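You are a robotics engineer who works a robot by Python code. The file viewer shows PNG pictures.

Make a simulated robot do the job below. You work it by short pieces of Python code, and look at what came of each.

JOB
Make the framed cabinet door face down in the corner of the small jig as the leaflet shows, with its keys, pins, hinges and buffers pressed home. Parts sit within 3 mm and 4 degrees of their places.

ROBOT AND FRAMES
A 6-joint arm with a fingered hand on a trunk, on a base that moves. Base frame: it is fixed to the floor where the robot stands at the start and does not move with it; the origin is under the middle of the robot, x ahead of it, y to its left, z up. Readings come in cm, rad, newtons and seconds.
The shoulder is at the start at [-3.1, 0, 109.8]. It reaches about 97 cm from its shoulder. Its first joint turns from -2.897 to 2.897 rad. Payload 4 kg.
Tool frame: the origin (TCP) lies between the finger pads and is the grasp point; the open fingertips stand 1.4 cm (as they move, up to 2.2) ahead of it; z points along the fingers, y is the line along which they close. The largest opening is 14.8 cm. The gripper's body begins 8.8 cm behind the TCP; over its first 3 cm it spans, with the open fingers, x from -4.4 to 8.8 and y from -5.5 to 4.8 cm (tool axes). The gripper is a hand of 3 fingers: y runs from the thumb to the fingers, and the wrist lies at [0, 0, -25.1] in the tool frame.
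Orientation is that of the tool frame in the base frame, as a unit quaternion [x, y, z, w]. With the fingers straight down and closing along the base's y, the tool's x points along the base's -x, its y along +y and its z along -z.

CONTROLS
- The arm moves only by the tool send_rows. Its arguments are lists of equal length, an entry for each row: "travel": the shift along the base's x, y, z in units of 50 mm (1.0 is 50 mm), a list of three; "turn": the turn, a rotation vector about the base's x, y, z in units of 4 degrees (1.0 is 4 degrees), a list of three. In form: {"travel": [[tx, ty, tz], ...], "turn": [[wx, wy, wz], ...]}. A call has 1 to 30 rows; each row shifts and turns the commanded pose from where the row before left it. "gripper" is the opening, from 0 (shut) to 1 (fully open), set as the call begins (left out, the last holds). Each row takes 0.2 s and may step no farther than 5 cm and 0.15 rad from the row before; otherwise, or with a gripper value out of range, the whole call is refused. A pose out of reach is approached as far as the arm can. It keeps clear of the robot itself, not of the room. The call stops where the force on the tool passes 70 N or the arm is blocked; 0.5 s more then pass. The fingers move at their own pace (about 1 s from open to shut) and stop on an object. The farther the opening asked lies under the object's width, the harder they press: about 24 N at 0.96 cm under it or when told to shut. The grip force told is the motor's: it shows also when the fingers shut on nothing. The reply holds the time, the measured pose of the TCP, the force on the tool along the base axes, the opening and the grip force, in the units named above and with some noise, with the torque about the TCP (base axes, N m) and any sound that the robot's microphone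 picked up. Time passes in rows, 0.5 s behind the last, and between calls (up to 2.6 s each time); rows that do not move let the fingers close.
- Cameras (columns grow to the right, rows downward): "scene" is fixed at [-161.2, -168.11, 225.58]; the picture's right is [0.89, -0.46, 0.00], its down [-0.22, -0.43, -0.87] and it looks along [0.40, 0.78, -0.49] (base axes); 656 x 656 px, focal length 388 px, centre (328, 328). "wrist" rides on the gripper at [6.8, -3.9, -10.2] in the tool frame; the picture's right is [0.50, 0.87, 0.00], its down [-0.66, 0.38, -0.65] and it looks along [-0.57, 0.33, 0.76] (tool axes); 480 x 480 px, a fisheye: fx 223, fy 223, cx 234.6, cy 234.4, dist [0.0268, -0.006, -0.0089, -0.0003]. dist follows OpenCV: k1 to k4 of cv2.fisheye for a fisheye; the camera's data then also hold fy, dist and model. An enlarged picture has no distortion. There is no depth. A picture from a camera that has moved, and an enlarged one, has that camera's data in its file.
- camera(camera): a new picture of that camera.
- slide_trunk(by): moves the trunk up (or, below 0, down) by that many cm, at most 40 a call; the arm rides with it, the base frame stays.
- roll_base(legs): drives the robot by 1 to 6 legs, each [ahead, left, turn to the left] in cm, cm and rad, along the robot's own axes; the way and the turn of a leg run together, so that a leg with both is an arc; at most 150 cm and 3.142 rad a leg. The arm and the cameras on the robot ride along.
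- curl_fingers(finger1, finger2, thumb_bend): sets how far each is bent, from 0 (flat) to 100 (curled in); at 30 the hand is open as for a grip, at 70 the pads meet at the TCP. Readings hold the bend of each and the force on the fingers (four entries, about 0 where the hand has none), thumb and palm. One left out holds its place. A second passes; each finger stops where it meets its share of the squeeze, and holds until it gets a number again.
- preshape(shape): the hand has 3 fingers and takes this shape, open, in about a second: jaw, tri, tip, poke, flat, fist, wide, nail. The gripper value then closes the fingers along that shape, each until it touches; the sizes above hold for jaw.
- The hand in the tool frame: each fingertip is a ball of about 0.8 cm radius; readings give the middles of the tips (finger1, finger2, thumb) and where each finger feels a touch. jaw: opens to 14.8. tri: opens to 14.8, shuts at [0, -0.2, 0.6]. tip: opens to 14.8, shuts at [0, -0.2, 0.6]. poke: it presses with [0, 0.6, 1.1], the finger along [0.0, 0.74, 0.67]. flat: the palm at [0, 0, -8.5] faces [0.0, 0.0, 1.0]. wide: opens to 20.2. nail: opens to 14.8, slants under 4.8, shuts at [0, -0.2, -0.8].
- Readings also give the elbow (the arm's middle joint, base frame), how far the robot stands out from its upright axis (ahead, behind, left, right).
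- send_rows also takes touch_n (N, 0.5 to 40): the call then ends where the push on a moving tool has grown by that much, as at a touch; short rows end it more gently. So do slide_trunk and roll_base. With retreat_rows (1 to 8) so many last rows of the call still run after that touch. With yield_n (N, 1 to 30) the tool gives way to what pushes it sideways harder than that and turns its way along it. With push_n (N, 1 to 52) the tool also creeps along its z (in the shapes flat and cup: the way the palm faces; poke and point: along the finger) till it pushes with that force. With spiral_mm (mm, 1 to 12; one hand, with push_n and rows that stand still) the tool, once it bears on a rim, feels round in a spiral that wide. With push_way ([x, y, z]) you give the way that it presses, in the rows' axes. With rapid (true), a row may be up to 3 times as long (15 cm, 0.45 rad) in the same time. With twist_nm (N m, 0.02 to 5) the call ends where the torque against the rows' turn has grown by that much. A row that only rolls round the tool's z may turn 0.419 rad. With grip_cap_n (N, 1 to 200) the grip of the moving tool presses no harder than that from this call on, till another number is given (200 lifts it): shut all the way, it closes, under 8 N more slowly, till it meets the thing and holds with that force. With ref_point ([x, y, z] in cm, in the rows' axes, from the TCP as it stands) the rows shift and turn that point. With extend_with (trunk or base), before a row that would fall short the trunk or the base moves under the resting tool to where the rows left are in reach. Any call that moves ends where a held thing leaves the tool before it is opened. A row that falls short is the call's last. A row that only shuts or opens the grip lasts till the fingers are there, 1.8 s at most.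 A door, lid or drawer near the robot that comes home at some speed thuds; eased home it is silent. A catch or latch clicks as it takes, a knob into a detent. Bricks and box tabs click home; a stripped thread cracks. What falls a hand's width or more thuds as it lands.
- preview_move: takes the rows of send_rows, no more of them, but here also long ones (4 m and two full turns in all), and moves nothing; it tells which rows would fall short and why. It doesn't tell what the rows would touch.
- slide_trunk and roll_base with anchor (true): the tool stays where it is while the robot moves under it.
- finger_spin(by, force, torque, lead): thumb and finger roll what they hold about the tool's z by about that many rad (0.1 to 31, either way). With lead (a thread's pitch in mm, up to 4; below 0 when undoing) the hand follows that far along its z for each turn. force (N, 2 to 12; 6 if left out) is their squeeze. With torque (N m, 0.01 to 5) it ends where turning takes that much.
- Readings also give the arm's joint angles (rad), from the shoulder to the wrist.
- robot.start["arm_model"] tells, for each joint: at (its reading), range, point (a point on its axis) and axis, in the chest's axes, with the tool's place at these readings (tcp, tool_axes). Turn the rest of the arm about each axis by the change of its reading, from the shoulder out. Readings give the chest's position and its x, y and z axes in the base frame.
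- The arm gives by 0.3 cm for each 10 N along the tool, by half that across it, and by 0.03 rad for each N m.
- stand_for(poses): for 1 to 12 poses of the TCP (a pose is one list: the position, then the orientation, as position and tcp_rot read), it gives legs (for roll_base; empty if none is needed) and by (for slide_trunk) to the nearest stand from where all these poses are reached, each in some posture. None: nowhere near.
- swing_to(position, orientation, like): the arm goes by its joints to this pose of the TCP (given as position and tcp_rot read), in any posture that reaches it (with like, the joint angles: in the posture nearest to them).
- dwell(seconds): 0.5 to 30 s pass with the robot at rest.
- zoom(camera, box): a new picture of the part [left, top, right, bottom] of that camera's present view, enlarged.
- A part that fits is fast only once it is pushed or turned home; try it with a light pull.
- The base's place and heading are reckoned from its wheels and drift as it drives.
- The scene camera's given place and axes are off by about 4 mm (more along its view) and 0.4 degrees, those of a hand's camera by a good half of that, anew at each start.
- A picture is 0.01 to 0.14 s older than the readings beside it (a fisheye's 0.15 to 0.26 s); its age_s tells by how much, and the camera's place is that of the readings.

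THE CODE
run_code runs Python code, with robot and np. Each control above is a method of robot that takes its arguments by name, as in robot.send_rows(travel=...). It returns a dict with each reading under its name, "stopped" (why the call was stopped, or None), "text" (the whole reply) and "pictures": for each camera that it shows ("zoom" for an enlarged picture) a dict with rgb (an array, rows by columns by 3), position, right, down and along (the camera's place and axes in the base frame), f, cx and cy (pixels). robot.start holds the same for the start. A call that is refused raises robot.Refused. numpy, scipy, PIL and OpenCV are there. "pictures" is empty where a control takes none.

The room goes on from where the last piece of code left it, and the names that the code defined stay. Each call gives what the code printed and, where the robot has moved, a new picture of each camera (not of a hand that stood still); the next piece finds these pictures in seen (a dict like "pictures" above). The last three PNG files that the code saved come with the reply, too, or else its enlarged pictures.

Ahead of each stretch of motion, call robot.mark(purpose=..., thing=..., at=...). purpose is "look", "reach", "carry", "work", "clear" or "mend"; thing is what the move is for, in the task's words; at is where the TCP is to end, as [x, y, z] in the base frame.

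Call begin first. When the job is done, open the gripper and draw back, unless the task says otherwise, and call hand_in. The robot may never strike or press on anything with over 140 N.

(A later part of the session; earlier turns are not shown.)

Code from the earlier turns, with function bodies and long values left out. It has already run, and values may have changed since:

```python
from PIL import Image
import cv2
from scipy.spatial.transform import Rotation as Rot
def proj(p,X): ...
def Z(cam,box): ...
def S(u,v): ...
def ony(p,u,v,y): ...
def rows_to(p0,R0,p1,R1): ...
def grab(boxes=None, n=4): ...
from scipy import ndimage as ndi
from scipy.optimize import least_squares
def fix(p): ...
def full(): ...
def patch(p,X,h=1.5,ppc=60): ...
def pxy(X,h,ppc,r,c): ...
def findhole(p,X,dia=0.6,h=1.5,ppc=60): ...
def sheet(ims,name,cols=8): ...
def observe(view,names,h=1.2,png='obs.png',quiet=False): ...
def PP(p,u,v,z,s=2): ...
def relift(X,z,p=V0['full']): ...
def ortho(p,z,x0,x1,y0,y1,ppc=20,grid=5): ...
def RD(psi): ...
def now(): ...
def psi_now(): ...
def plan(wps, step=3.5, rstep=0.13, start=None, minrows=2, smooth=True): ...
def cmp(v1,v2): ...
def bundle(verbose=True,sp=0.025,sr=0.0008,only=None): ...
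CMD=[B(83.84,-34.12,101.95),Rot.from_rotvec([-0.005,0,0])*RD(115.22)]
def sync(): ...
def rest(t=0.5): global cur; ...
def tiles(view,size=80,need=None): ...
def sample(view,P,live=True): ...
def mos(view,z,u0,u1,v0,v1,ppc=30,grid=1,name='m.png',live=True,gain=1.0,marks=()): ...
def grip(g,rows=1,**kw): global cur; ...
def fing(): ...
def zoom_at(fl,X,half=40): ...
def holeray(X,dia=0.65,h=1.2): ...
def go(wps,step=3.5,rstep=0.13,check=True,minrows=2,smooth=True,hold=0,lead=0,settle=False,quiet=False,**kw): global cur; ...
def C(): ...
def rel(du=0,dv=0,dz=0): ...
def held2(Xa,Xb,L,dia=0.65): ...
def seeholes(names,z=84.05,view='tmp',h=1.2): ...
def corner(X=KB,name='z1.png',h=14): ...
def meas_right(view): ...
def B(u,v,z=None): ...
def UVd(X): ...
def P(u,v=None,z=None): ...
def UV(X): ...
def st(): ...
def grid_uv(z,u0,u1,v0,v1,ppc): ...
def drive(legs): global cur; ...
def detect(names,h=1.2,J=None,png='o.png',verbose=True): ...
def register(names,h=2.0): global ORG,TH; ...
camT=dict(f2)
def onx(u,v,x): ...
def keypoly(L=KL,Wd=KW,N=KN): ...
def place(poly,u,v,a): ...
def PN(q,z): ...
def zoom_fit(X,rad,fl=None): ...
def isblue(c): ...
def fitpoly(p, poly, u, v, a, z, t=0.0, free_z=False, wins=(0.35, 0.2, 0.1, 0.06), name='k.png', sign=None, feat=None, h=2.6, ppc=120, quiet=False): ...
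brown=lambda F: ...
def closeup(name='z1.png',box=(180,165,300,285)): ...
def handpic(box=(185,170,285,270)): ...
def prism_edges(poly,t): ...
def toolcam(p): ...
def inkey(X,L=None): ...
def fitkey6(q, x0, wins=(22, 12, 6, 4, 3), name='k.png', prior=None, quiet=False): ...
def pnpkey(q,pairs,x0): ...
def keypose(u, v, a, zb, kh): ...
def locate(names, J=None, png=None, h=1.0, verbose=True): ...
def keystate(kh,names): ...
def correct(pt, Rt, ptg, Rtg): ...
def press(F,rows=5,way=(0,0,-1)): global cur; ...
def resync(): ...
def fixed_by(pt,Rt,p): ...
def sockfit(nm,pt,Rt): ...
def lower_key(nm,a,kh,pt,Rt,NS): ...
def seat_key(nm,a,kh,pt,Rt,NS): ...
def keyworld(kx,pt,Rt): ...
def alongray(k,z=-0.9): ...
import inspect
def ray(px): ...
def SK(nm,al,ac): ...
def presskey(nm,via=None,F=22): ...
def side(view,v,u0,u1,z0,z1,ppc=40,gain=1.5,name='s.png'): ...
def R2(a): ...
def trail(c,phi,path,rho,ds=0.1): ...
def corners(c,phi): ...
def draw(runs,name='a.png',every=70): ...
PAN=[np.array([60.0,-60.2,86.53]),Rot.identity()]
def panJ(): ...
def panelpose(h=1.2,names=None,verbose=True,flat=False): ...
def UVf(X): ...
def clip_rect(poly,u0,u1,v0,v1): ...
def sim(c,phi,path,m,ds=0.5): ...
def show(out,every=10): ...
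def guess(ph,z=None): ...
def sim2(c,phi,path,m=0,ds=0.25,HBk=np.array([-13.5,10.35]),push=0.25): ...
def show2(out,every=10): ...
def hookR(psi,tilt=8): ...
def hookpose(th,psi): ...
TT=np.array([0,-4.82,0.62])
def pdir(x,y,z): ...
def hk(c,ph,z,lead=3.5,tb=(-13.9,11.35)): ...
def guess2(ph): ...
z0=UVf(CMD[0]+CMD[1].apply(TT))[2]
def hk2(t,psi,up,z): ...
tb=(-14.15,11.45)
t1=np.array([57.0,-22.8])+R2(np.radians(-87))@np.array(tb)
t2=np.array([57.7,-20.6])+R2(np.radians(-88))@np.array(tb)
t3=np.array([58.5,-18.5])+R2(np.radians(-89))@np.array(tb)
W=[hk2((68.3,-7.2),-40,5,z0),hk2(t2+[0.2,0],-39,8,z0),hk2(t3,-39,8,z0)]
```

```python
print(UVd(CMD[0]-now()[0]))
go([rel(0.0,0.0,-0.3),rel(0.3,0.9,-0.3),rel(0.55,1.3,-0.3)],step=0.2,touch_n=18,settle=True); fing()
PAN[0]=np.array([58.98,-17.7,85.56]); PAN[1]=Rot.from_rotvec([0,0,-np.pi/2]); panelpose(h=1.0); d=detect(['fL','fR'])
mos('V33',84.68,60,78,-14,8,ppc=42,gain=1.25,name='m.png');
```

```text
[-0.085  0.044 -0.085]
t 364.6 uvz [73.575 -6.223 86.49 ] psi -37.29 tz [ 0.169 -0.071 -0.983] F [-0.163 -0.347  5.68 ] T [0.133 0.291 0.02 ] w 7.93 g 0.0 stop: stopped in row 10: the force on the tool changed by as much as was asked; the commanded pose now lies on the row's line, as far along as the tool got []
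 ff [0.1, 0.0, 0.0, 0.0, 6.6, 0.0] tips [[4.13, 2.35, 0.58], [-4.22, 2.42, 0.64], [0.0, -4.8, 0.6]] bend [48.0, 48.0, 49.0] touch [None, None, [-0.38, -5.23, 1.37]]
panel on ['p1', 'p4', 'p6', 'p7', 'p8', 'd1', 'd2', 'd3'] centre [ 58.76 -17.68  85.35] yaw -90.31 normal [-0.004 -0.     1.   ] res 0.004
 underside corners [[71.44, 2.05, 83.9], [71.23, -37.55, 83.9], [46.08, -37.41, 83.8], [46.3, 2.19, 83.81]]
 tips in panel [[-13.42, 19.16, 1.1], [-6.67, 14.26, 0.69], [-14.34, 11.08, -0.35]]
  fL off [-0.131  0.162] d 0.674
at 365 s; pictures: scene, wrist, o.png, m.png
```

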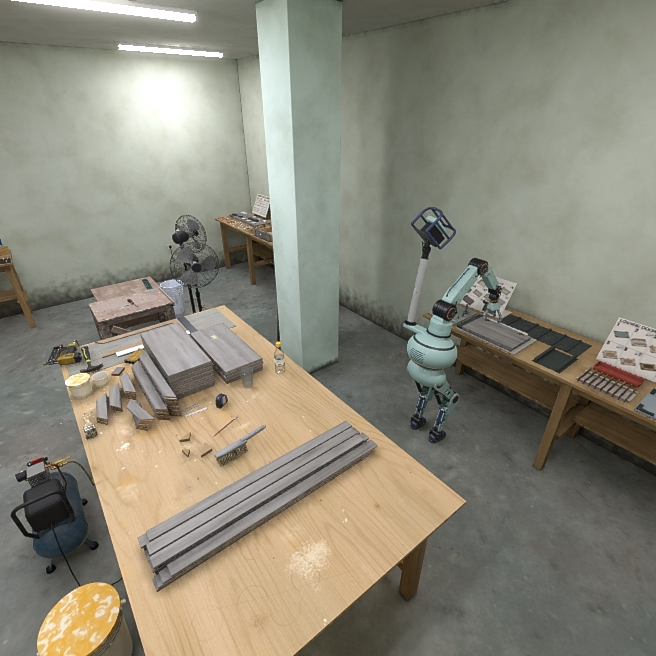

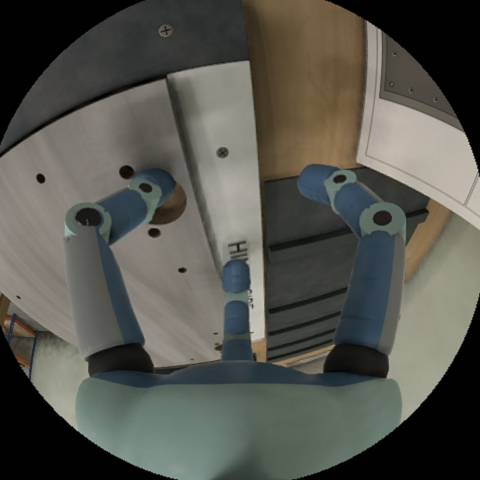

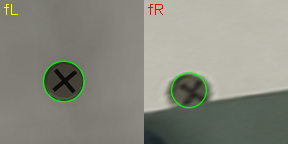

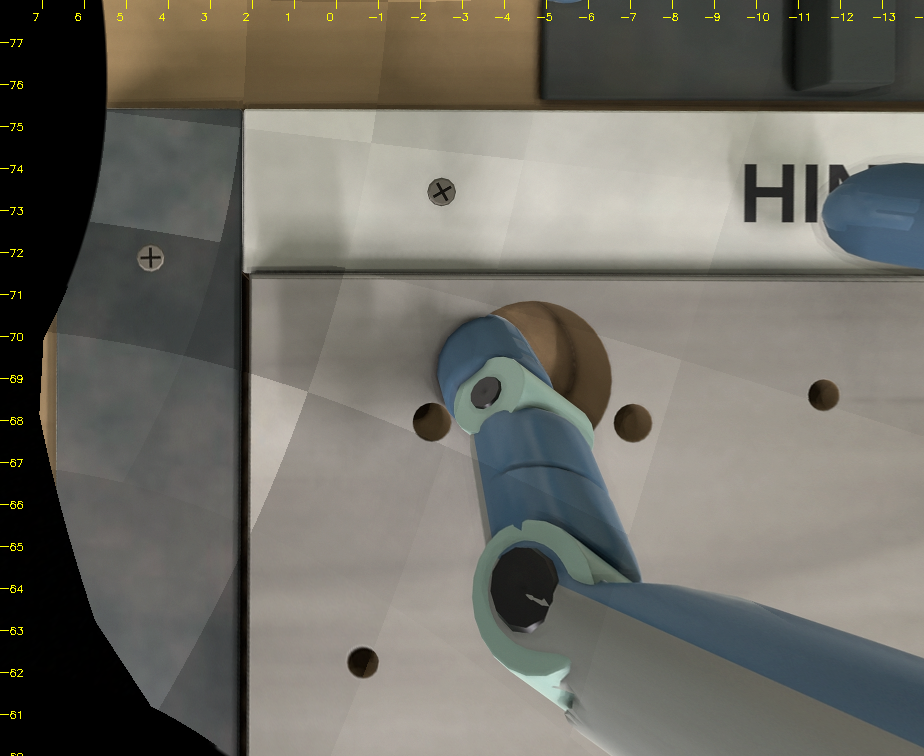

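```python
go([rel(0.0,0.6,0.05)],step=0.15,hold=2,settle=True); fing()
panelpose(h=1.0); d=detect(['fL','fR'])
mos('V34',84.68,46,78,-38,8,ppc=21,gain=1.25,name='m.png'); mos('V34',84.68,64,76,-8,6,ppc=70,gain=1.25,name='m2.png');
```

```text
t 367.1 uvz [73.343 -5.989 86.68 ] psi -36.60 tz [ 0.167 -0.07  -0.983] F [-2.814 -6.202  5.41 ] T [0.059 0.274 0.32 ] w 7.97 g 0.0 stop: None []
 ff [0.1, 0.0, 0.1, 0.0, 10.2, 0.1] tips [[4.13, 2.35, 0.58], [-4.22, 2.42, 0.64], [-0.04, -4.83, 0.57]] bend [48.0, 48.0, 48.0] touch [None, None, [0.3, -5.25, 0.83]]
panel on ['p1', 'p4', 'p6', 'p7', 'p8', 'd2', 'd3'] centre [ 58.79 -17.58  85.4 ] yaw -89.87 normal [-0.002 -0.001  1.   ] res 0.006
 underside corners [[71.33, 2.25, 83.95], [71.41, -37.35, 83.89], [46.26, -37.41, 83.85], [46.18, 2.19, 83.9]]
 tips in panel [[-13.47, 18.97, 1.25], [-6.7, 14.1, 0.86], [-14.33, 10.84, -0.17]]
  fL off [-0.219  0.172] d 0.675
  fR off [-0.16   0.535] d 0.682
at 367 s; pictures: scene, wrist, o.png, m.png, m2.png
```

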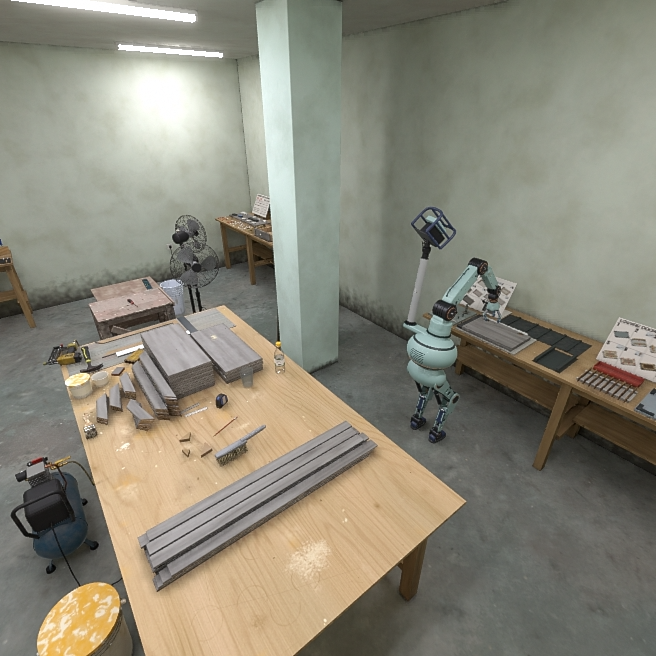

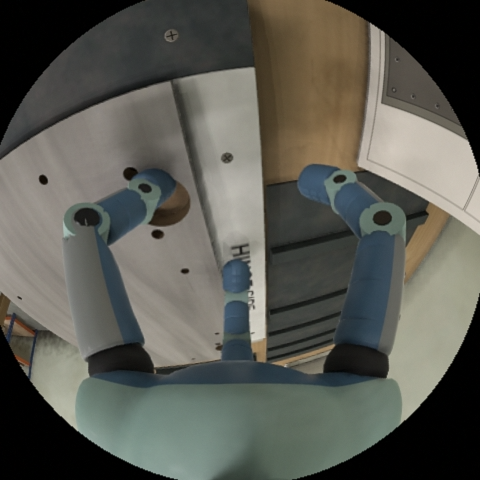

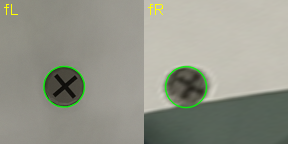

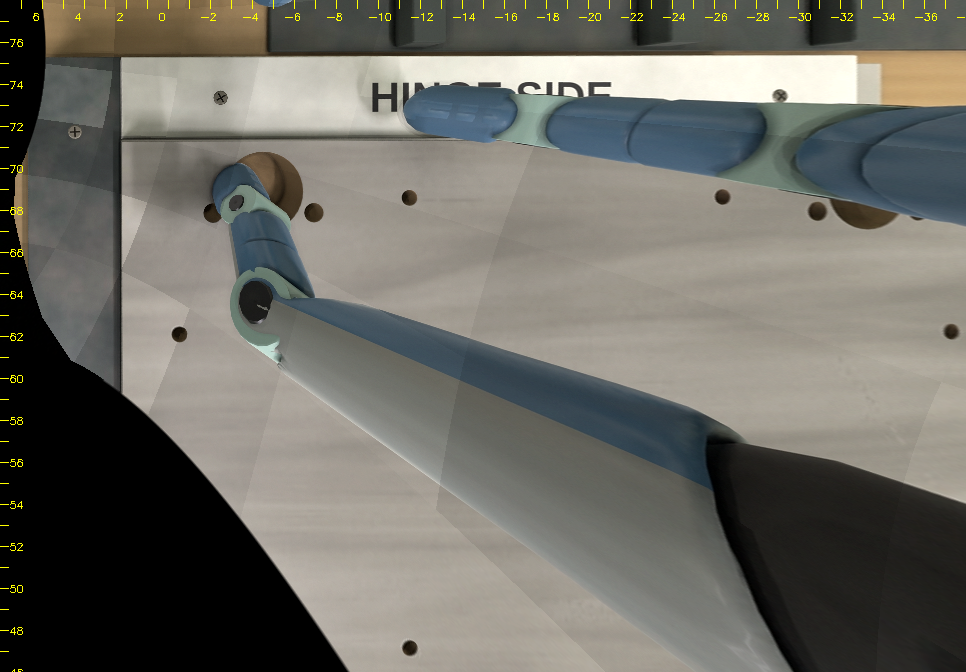

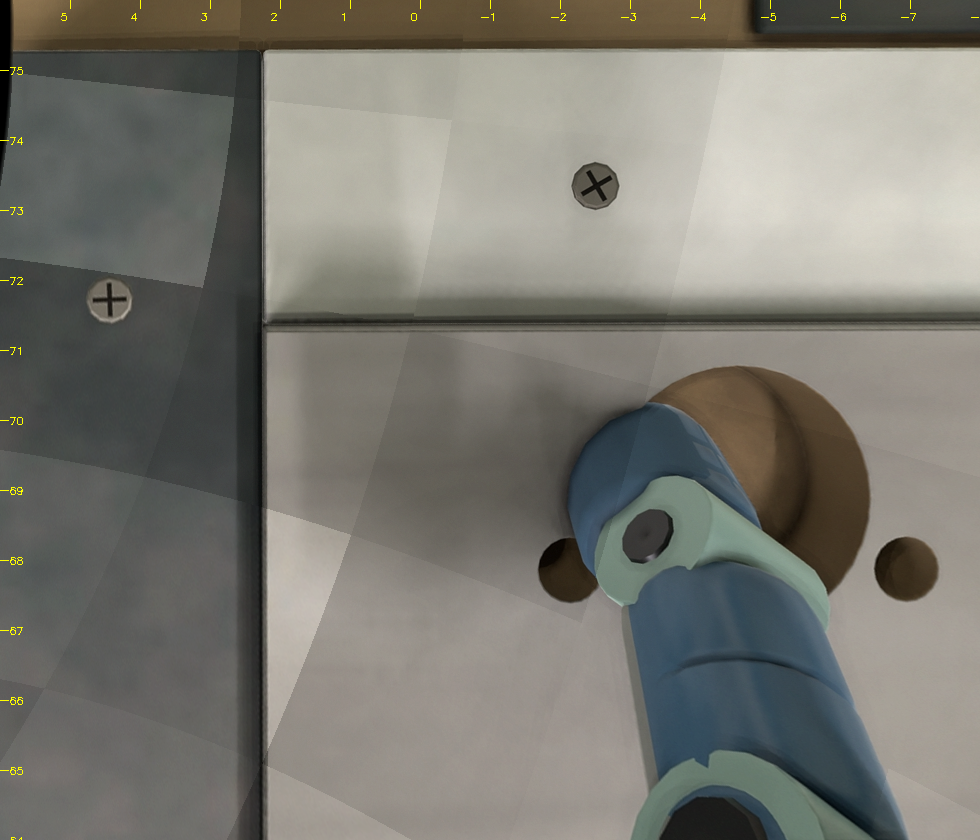

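```python
robot.mark(purpose='clear',thing='panel',at=list(map(float,P(72.5,-6.3,90))))
go([rel(-0.25,-0.55,0.1),rel(-0.4,-0.6,1.6),rel(-0.8,-0.4,3.4)],step=0.9,quiet=True); resync()
robot.mark(purpose='reach',thing='pin',at=list(map(float,P(57.45,13.25,85.6))))
go([(P(63,3,91),RD(-5)),(P(57.45,13.25,89.0),RD(15))],step=2.5,gripper=0.17,settle=True); fing()
closeup('z1.png',(165,130,305,270))
```

```text
t 371.9 uvz [57.471 13.27  89.09 ] psi 16.12 tz [-0.01   0.004 -1.   ] F [ 0.405 -0.062 -0.12 ] T [ 0.016 -0.023 -0.03 ] w 2.5 g 0.1 stop: None []
 ff [0.0, 0.0, 0.0, 0.0, 0.0, 0.0] tips [[1.74, 0.99, 0.6], [-1.75, 1.05, 0.47], [-0.05, -2.05, 0.59]] bend [64.0, 64.0, 63.0] touch None
at 372 s; pictures: scene, wrist, z1.png
```

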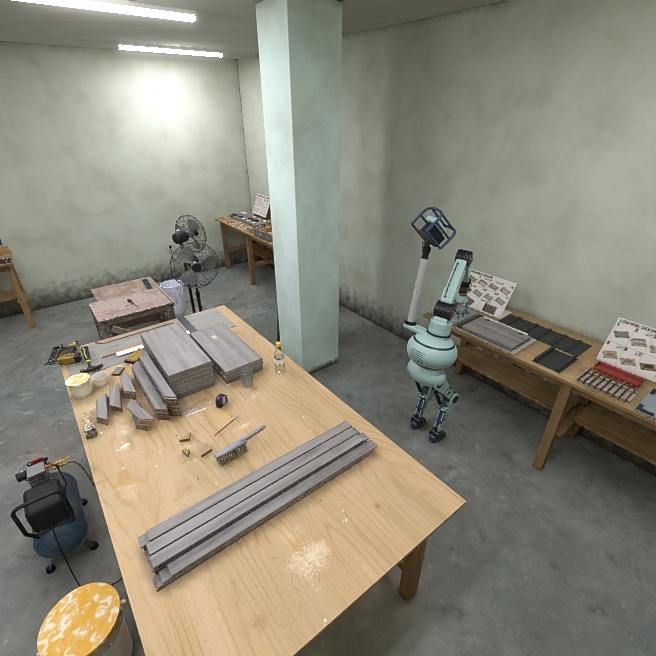

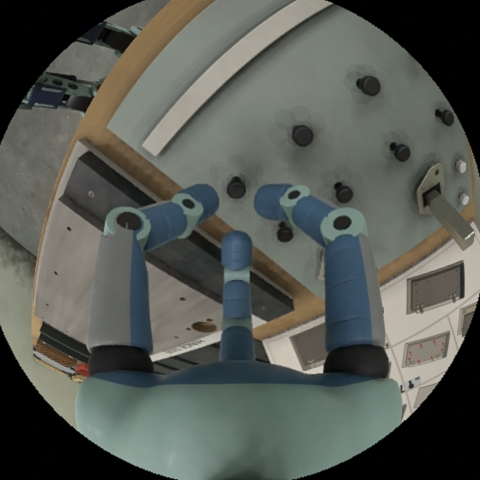

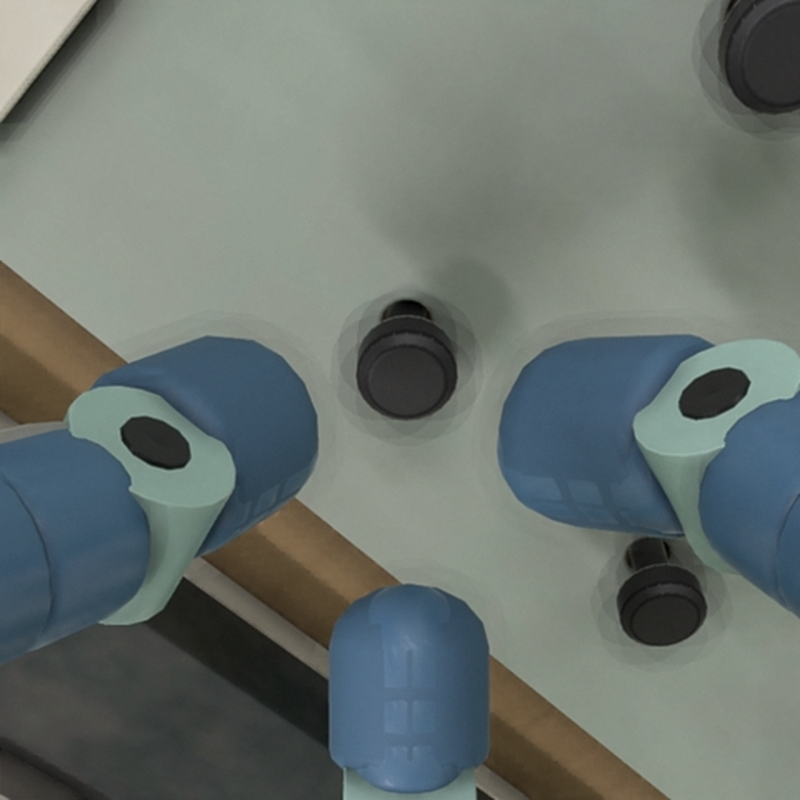

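```python
sync(); fl=full(); ims=[]
for X,r in [((57.45,13.25,84.8),2),((63.35,13.25,84.8),2),((63.35,25.25,84.8),2),((63.35,31.25,84.8),2),((69.7,27.3,87),5.5),((72,32,84.5),4)]:
    z=zoom_fit(P(*X),r); ims.append(np.clip(z['rgb']*1.6,0,255).astype(np.uint8))
Image.fromarray(np.vstack([np.hstack(ims[:3]),np.hstack(ims[3:])])).save('a.png')
z=Z('wrist',[365,240,480,355]); z2=Z('wrist',[370,310,480,420]); z3=Z('wrist',[265,290,365,390])
Image.fromarray(np.hstack([cv2.resize(np.clip(q['rgb']*1.3,0,255).astype(np.uint8),(640,640),interpolation=cv2.INTER_CUBIC) for q in (z,z2)])).save('b.png')
z=Z('scene',[455,260,535,340]); Image.fromarray(z['rgb']).resize((900,900),Image.LANCZOS).save('c.png')
```

```text
at 372 s; pictures: a.png, b.png, c.png
```

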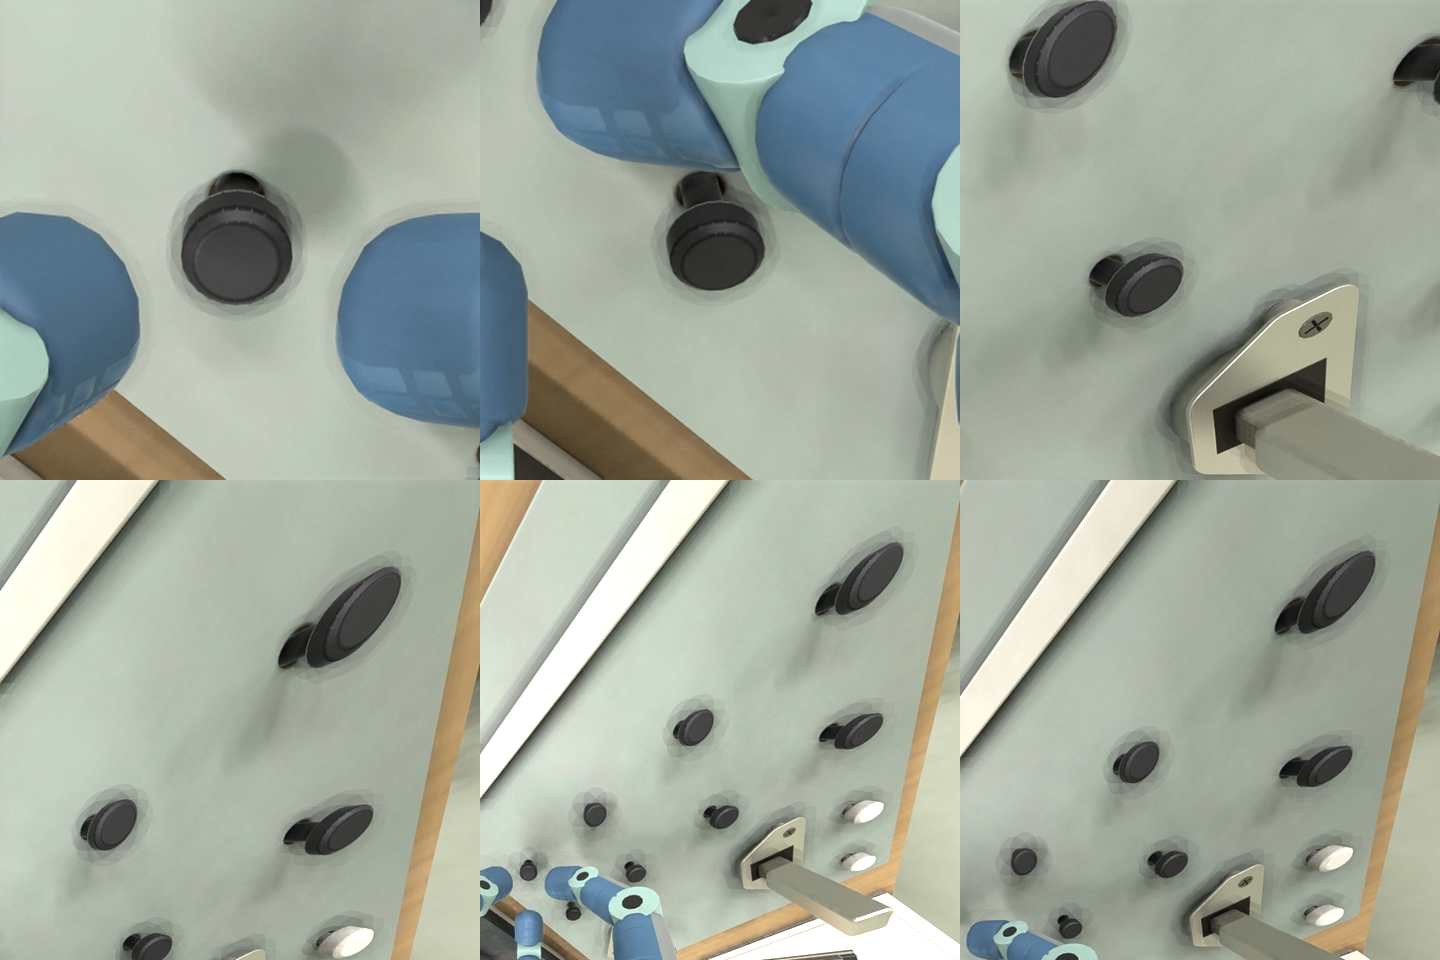

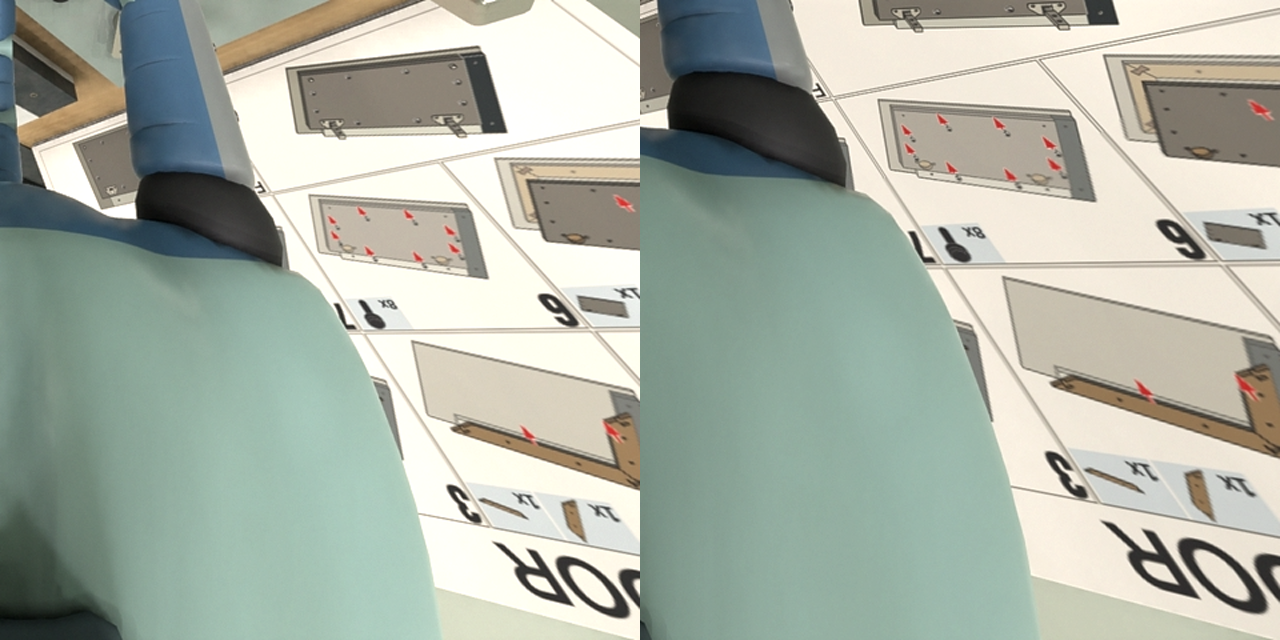

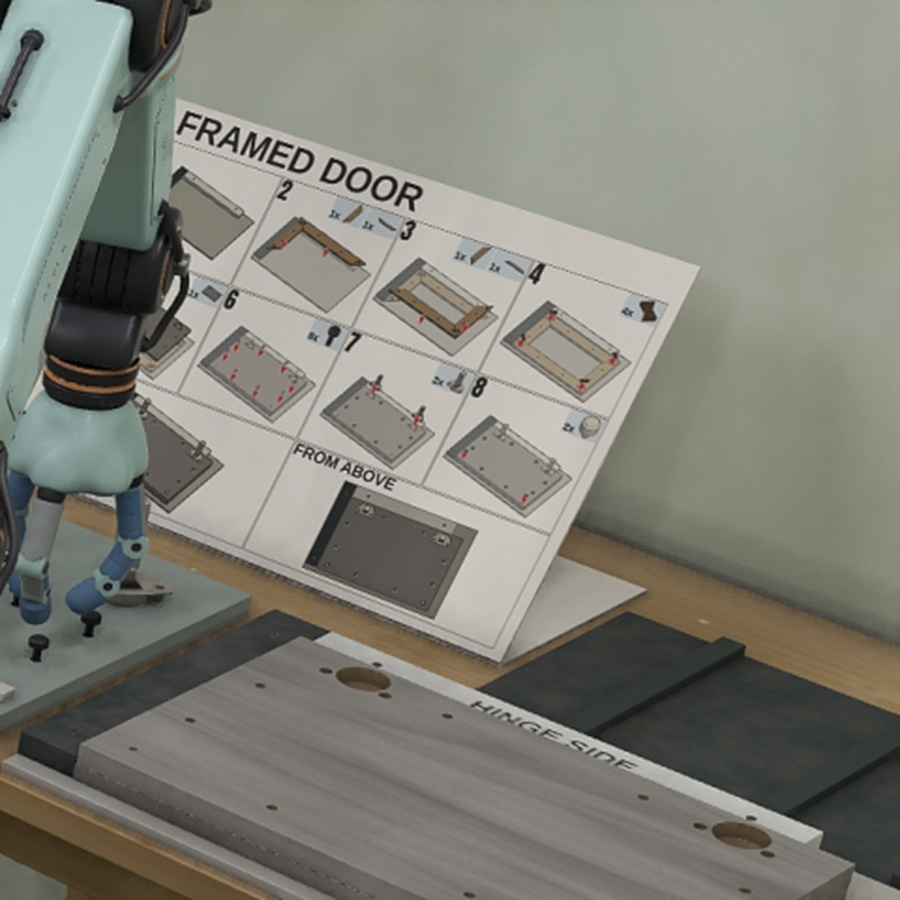

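```python
def pinparts(sh):
    R,Hh,ch,r,L,tc,tl=sh   # head radius, height, chamfer, shank radius, whole length, tip chamfer (radial, axial); s runs down from the top
    return [[(R-ch,0),(R,ch),(R,Hh)],[(r,Hh),(r,L-tl),(r-tc,L)]]
ANG=np.linspace(0,2*np.pi,48,endpoint=False)
def axR(t): return Rot.from_rotvec([t[0],t[1],0])
def partpts(part): return np.vstack([np.c_[r*np.cos(ANG),r*np.sin(ANG),np.full(48,s)] for r,s in part])
def fitrev(q,x0,sh,parts=pinparts,free=(),base=Rot.identity(),wins=(14,7,4,3),prior=(0.5,0.5,0.3,0.1,0.1),dark=True,smax=None,name='k.png',gain=1.6,thr=1.5):
    # x: top centre (3), tilt (2); base: turn that takes the object's +z (down the axis) into q's frame
    img=cv2.GaussianBlur(q['rgb'].astype(np.float32),(0,0),0.8); G=img.mean(2); x0=np.array(x0,float); sh=np.array(sh,float); free=list(free)
    y=np.r_[x0,sh[free]]
    def allp(y):
        s=sh.copy(); s[free]=y[5:]; R=base*axR(y[3:5]); return [R.apply(partpts(p))+y[:3] for p in parts(s)],s
    for win in wins:
        Ps,s=allp(y); UVs=[proj(q,p) for p in Ps]; hulls=[cv2.convexHull(u.astype(np.float32),returnPoints=False)[:,0] for u in UVs]; S=[]; N=[]
        for k,(u,h) in enumerate(zip(UVs,hulls)):
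            c=u[h].mean(0); loc=partpts(parts(s)[k]); acc=0
            for i,j in zip(h,np.roll(h,-1)):
                d=u[j]-u[i]; l=np.linalg.norm(d)
                if l<1e-6: continue
                n=np.array([d[1],-d[0]])/l; n*=np.sign(n@(u[i]-c))
                for t in (np.arange(max(1,int(l/4)))+0.5)/max(1,int(l/4)):
                    pt=u[i]+t*d
                    if smax is not None and loc[i,2]*(1-t)+loc[j,2]*t>smax: continue
                    if any(cv2.pointPolygonTest(UVs[m][hulls[m]].astype(np.float32),(float(pt[0]),float(pt[1])),True)>-3 for m in range(len(UVs)) if m!=k): continue
                    S.append((k,i,j,t)); N.append(n)
        N=np.array(N); S=np.array(S); off=np.cumsum([0]+[len(p) for p in Ps])[S[:,0].astype(int)]; I=(S[:,1]+off).astype(int); Jj=(S[:,2]+off).astype(int); T=S[:,3:4]
        def pr(y): u=proj(q,np.vstack(allp(y)[0])); return u[I]*(1-T)+u[Jj]*T
        uv=pr(y); o=np.arange(-win-4,win+4.1,0.5); U=(uv[:,None]+o[None,:,None]*N[:,None]).astype(np.float32)
        prof=cv2.remap(G,U[...,0],U[...,1],cv2.INTER_LINEAR); col=cv2.remap(img,U[...,0],U[...,1],cv2.INTER_LINEAR)
        g=ndi.gaussian_filter1d(prof,1.5,axis=1,order=1)*2*(1 if dark else -1); bl=ndi.maximum_filter1d(isblue(col).astype(np.uint8),13,axis=1)>0
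        g=g*(~bl); g[:,:8]=0; g[:,-8:]=0; k=np.argmax(g,1); ok=g[np.arange(len(k)),k]>thr*2; tgt=uv+o[k][:,None]*N
        sol=least_squares(lambda z:np.r_[((pr(z)-tgt)*N).sum(1)[ok]/3,(z[:5]-x0)/np.array(prior)*0.3,(z[5:]-sh[free])/0.5*0.3],y,loss='cauchy',f_scale=max(0.3,win/15)); y=sol.x
    r=((pr(y)-tgt)*N).sum(1)[ok]
    im=cv2.resize(np.clip(q['rgb']*gain,0,255).astype(np.uint8),None,fx=2,fy=2,interpolation=cv2.INTER_CUBIC)
    for a in pr(y): cv2.circle(im,(int(round(a[0]*2+.5)),int(round(a[1]*2+.5))),1,(0,255,0),-1)
    for a in tgt[ok]: cv2.circle(im,(int(round(a[0]*2+.5)),int(round(a[1]*2+.5))),1,(255,0,0),-1)
    if name: Image.fromarray(im).save(name)
    return y[:5],allp(y)[1],dict(n=int(ok.sum()),inl=int((np.abs(r)<1.2).sum()),im=im)
DOWN=Rot.from_rotvec([np.pi,0,0])
PSH=np.array([0.68,0.6,0.12,0.3,2.9,0.08,0.15])
PINS={}; ims=[]
for u in (57.45,63.35):
    for v in (13.25,19.25,25.25,31.25):
        z=zoom_fit(P(u,v,84.9),1.5)
        try:
            x,s,inf=fitrev(z,np.r_[P(u,v,85.35),0,0],PSH,free=(0,1,2,3),base=DOWN,smax=1.35,prior=(0.5,0.5,0.01,0.01,0.01),name=None)
            print(u,v,UV(x[:3]),s.round(3),inf['n'],inf['inl']); ims.append(cv2.resize(inf['im'],(480,480),interpolation=cv2.INTER_AREA)); PINS[(u,v)]=UVf(x[:3])
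        except Exception as e: print(u,v,e); ims.append(z['rgb'])
Image.fromarray(np.vstack([np.hstack(ims[:4]),np.hstack(ims[4:])])).save('a.png')
```

```text
57.45 13.25 [57.338 13.303 85.35 ] [0.697 0.599 0.184 0.3   2.9   0.08  0.15 ] 47 44
57.45 19.25 [57.33  19.345 85.35 ] [0.697 0.586 0.175 0.3   2.9   0.08  0.15 ] 45 40
57.45 25.25 [57.305 25.369 85.35 ] [0.695 0.568 0.151 0.3   2.9   0.08  0.15 ] 42 42
57.45 31.25 [57.333 31.467 85.35 ] [0.696 0.642 0.204 0.3   2.9   0.08  0.15 ] 71 71
63.35 13.25 [63.37  13.319 85.35 ] [0.696 0.576 0.153 0.3   2.9   0.08  0.15 ] 48 47
63.35 19.25 [63.357 19.356 85.35 ] [0.694 0.563 0.148 0.3   2.9   0.08  0.15 ] 47 46
63.35 25.25 [63.34  25.381 85.35 ] [0.694 0.554 0.135 0.3   2.9   0.08  0.15 ] 48 48
63.35 31.25 [63.36 31.45 85.35] [0.693 0.609 0.17  0.3   2.9   0.08  0.15 ] 47 47
at 372 s; pictures: a.png
```

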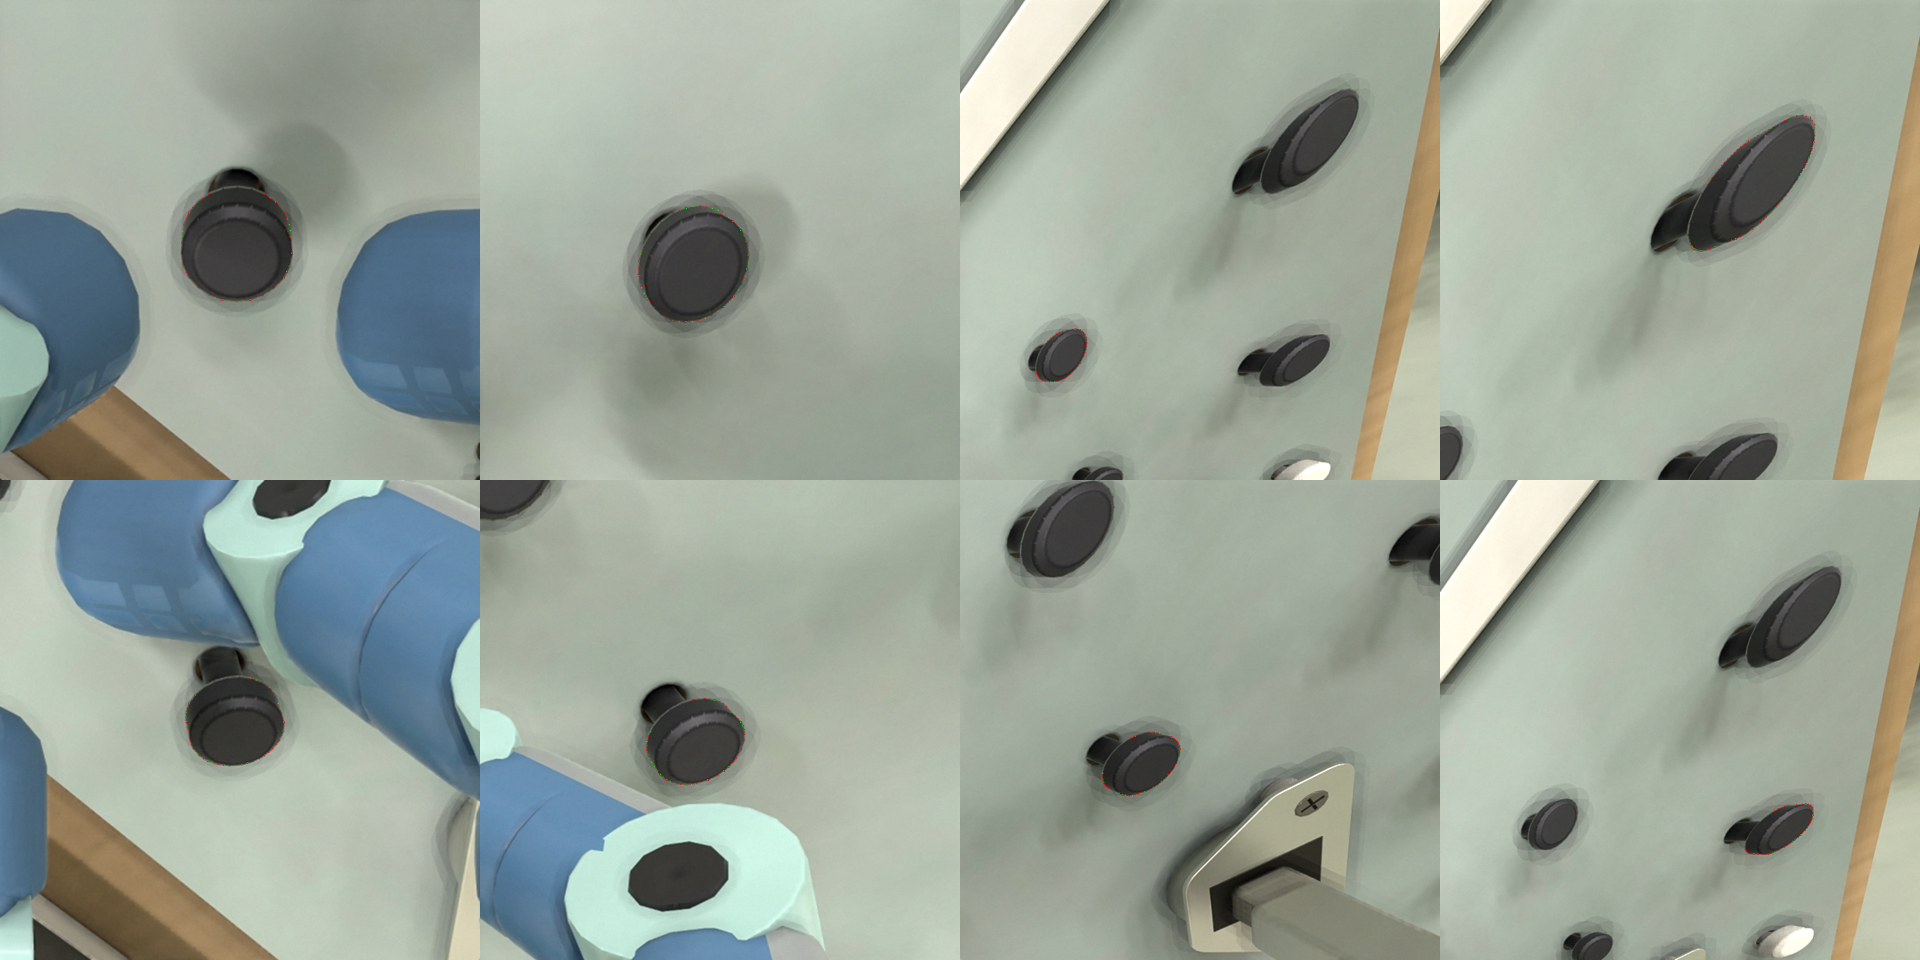

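```python
PSH=np.array([0.695,0.59,0.155,0.3,2.9,0.08,0.15])
go([(P(57.32,13.35,87.0),RD(15)),(P(57.32,13.35,85.55),RD(15))],step=0.9,settle=True); fing()
q,z=handpic((195,175,275,255)); x,s,inf=fitrev(q,[0,0,0.15,0,0],PSH,smax=1.35,prior=(0.5,0.5,0.3,0.02,0.02)); print(x,inf['n'],inf['inl'])
```

```text
t 373.9 uvz [57.45  13.325 85.33 ] psi 15.20 tz [ 0.002 -0.01  -1.   ] F [0.104 0.185 0.14 ] T [-0.03   0.005  0.   ] w 2.5 g 0.1 stop: None []
 ff [0.1, 0.0, 0.0, 0.1, 0.0, 0.0] tips [[1.74, 0.99, 0.6], [-1.75, 1.05, 0.47], [-0.05, -2.05, 0.59]] bend [64.0, 64.0, 63.0] touch None
[ 0.327 -0.439 -0.609 -0.203 -0.158] 67 45
at 374 s; pictures: scene, wrist, k.png
```

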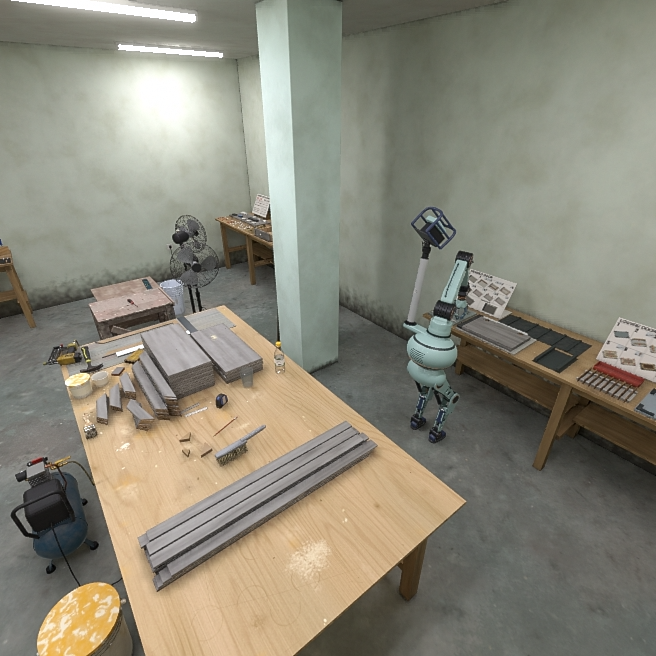

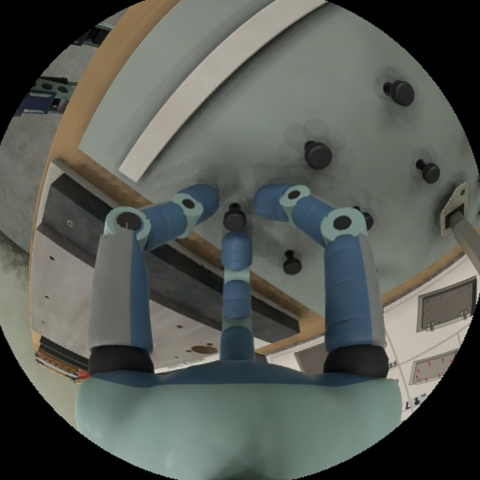

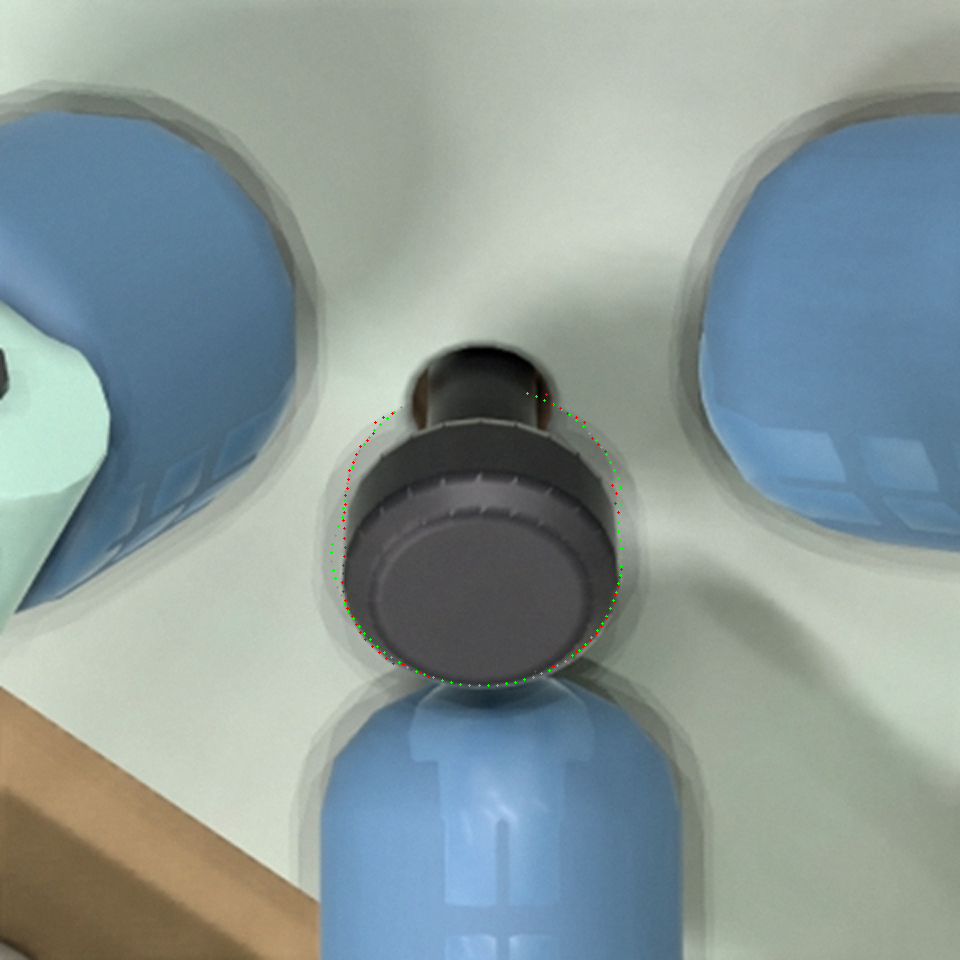

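```python
src=inspect.getsource(fitrev)
src=src.replace("G=img.mean(2);","G=np.log(img.mean(2)+15)*80;").replace("g=g*(~bl);","inn=np.roll(prof,8,axis=1); out=np.roll(prof,-8,axis=1); g=g*(~bl)*((out-inn)*(1 if dark else -1)>con*80);").replace("thr=1.5)","thr=1.0,con=0.35)").replace("wins=(14,7,4,3)","wins=(26,12,6,4,3)")
exec(src); FITSRC=src
x,s,inf=fitrev(q,[0,0,-0.1,0,0],PSH,smax=1.35,prior=(0.5,0.5,0.3,0.02,0.02),free=(3,)); print(x,s,inf['n'],inf['inl'])
p,R=now(); print(UV(p+R.apply(x[:3])))
```

```text
[-0.257 -0.062 -0.017  0.01   0.042] [0.695 0.59  0.155 0.3   2.9   0.08  0.15 ] 50 43
[57.457 13.061 85.35 ]
at 374 s; pictures: k.png
```

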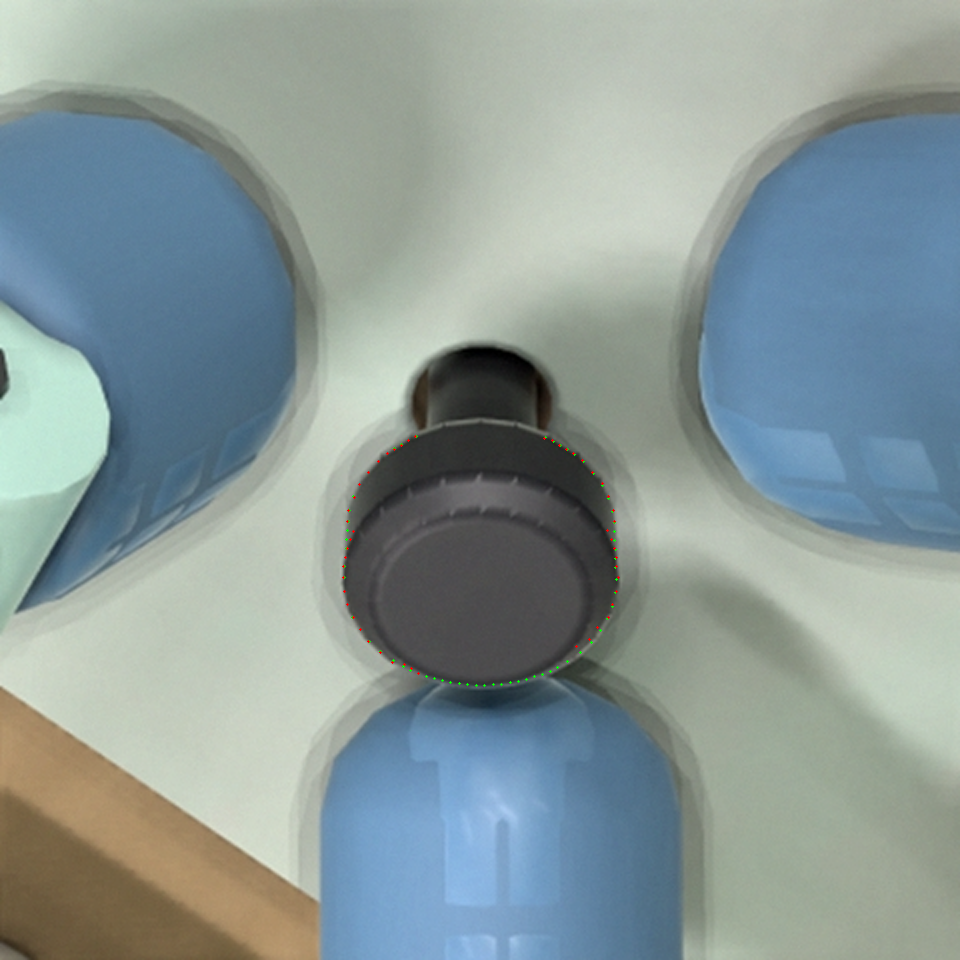

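```python
GRID=[(u,v) for u in (57.35,63.35) for v in (13.3,19.3,25.3,31.3)]
LEFT=list(GRID)
def headray(X,fl):
    z=zoom_fit(X,1.5,fl); x,s,inf=fitrev(z,np.r_[X,0,0],PSH,base=DOWN,smax=1.35,prior=(0.5,0.5,0.05,0.01,0.01),name=None); return x[:3],z['position'],inf
def gridpose(verbose=True):
    fl=full(); f=fix(fl); A=[];Xs=[]
    for g in LEFT:
        X=P(g[0],g[1],85.35); uv=proj(f,X)
        if np.hypot(uv[0]-234.6,uv[1]-234.4)>255 or uv.min()<10 or uv.max()>470: continue
        try: Y,o,inf=headray(X,fl)
        except Exception as e: continue
        if verbose: print(g,UV(Y),inf['n'],inf['inl'])
        if inf['inl']>=24 and inf['inl']>0.75*inf['n']: A.append(g); Xs.append(Y)
    return np.array(A),np.array([UVf(y) for y in Xs]),UVf(o)
A,Y,o=gridpose()
Y2=o[:2]+(Y[:,:2]-o[:2])*((o[2]-85.35)/(o[2]-Y[:,2]))[:,None]; sc=np.sqrt(((Y2-Y2.mean(0))**2).sum()/((A-A.mean(0))**2).sum()); print(o,sc,'top z',o[2]-(o[2]-85.35)/sc)
```

```text
(57.35, 13.3) [57.302 13.18  85.216] 51 45
(57.35, 19.3) [57.313 19.246 85.256] 70 61
(57.35, 25.3) [57.292 25.333 85.185] 47 45
(63.35, 13.3) [63.363 13.189 85.223] 60 58
(63.35, 19.3) [63.228 19.245 85.333] 29 28
(63.35, 25.3) [63.445 25.378 85.117] 45 45
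[51.497 19.03  95.423] 0.9971515176256365 top z 85.32122623781764
at 374 s; pictures: 2029_zoom.png, 2030_zoom.png, 2031_zoom.png
```

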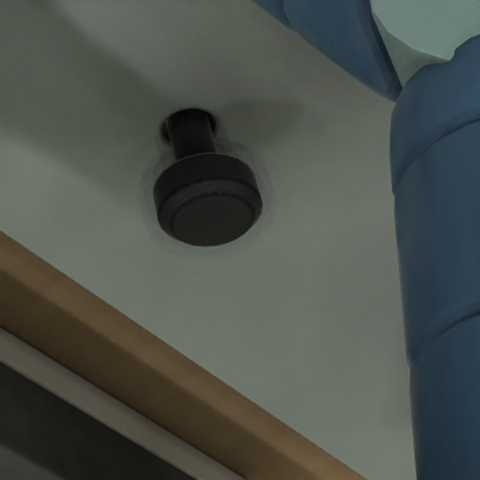

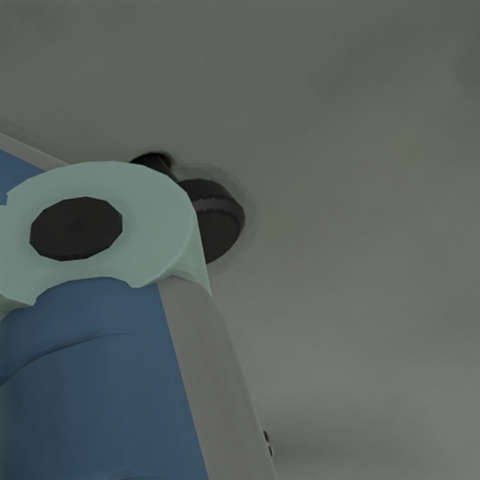

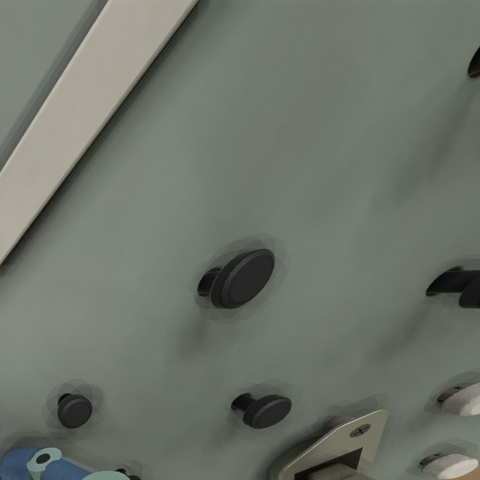

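```python
print({k:np.round(camT[k],4) for k in ('position','right','down','along')})
p,R=now()
for i in range(3):
    r=robot.camera(camera='wrist'); f=fix(r['pictures']['wrist']); f0=r['pictures']['wrist']
    print([k for k in r.keys()][:6], R.inv().apply(np.array(f['position'])-p).round(3), R.inv().apply(f['along']).round(4), R.inv().apply(np.array(f0['position'])-p).round(3),R.inv().apply(f0['along']).round(4))
```

```text
{'position': array([  6.825,  -4.145, -10.244]), 'right': array([ 0.497,  0.868, -0.   ]), 'down': array([-0.654,  0.374, -0.657]), 'along': array([-0.57 ,  0.327,  0.754])}
['stopped', 'text', 'taken', 'pictures'] [  6.965  -4.257 -10.159] [-0.568  0.325  0.756] [  6.844  -4.001 -10.166] [-0.565  0.328  0.757]
['stopped', 'text', 'taken', 'pictures'] [  6.965  -4.257 -10.159] [-0.568  0.325  0.756] [  6.844  -4.001 -10.166] [-0.565  0.328  0.757]
['stopped', 'text', 'taken', 'pictures'] [  6.965  -4.257 -10.159] [-0.568  0.325  0.756] [  6.844  -4.001 -10.166] [-0.565  0.328  0.757]
at 374 s; pictures: none, as the robot has not moved
```

```python
d=CMD[1].apply([-0.17,-0.09,-0.22])
go([(CMD[0]+d,CMD[1])],step=0.3,quiet=True)
grip(0.0,rows=6,grip_cap_n=7); rest(); fing()
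q,z=handpic((195,175,275,255)); x,s,inf=fitrev(q,[0,0,0.1,0,0],PSH,smax=1.35,prior=(0.5,0.5,0.1,0.05,0.05)); print(x,s,inf['n'],inf['inl'])
```

```text
t 376.9 uvz [57.405 13.13  85.61 ] psi 15.20 tz [ 0.002 -0.007 -1.   ] F [-0.021  0.339  0.04 ] T [0.021 0.006 0.   ] w 1.23 g 7.3 stop: None []
 ff [6.3, 5.5, 0.0, 0.0, 5.2, 0.1] tips [[1.04, 0.53, 0.66], [-1.12, 0.64, 0.53], [-0.02, -1.17, 0.5]] bend [68.0, 68.0, 67.0]
 ff [6.3, 5.5, 0.1, 0.0, 5.2, 0.0] tips [[1.04, 0.53, 0.66], [-1.12, 0.64, 0.53], [-0.02, -1.17, 0.5]] bend [68.0, 68.0, 67.0] touch [[0.61, 0.46, 0.56], [-0.64, 0.48, 0.56], [0.06, -0.69, 0.45]]
[-0.31   0.165  0.394  0.045  0.006] [0.695 0.59  0.155 0.3   2.9   0.08  0.15 ] 8 6
at 377 s; pictures: scene, wrist, k.png
```

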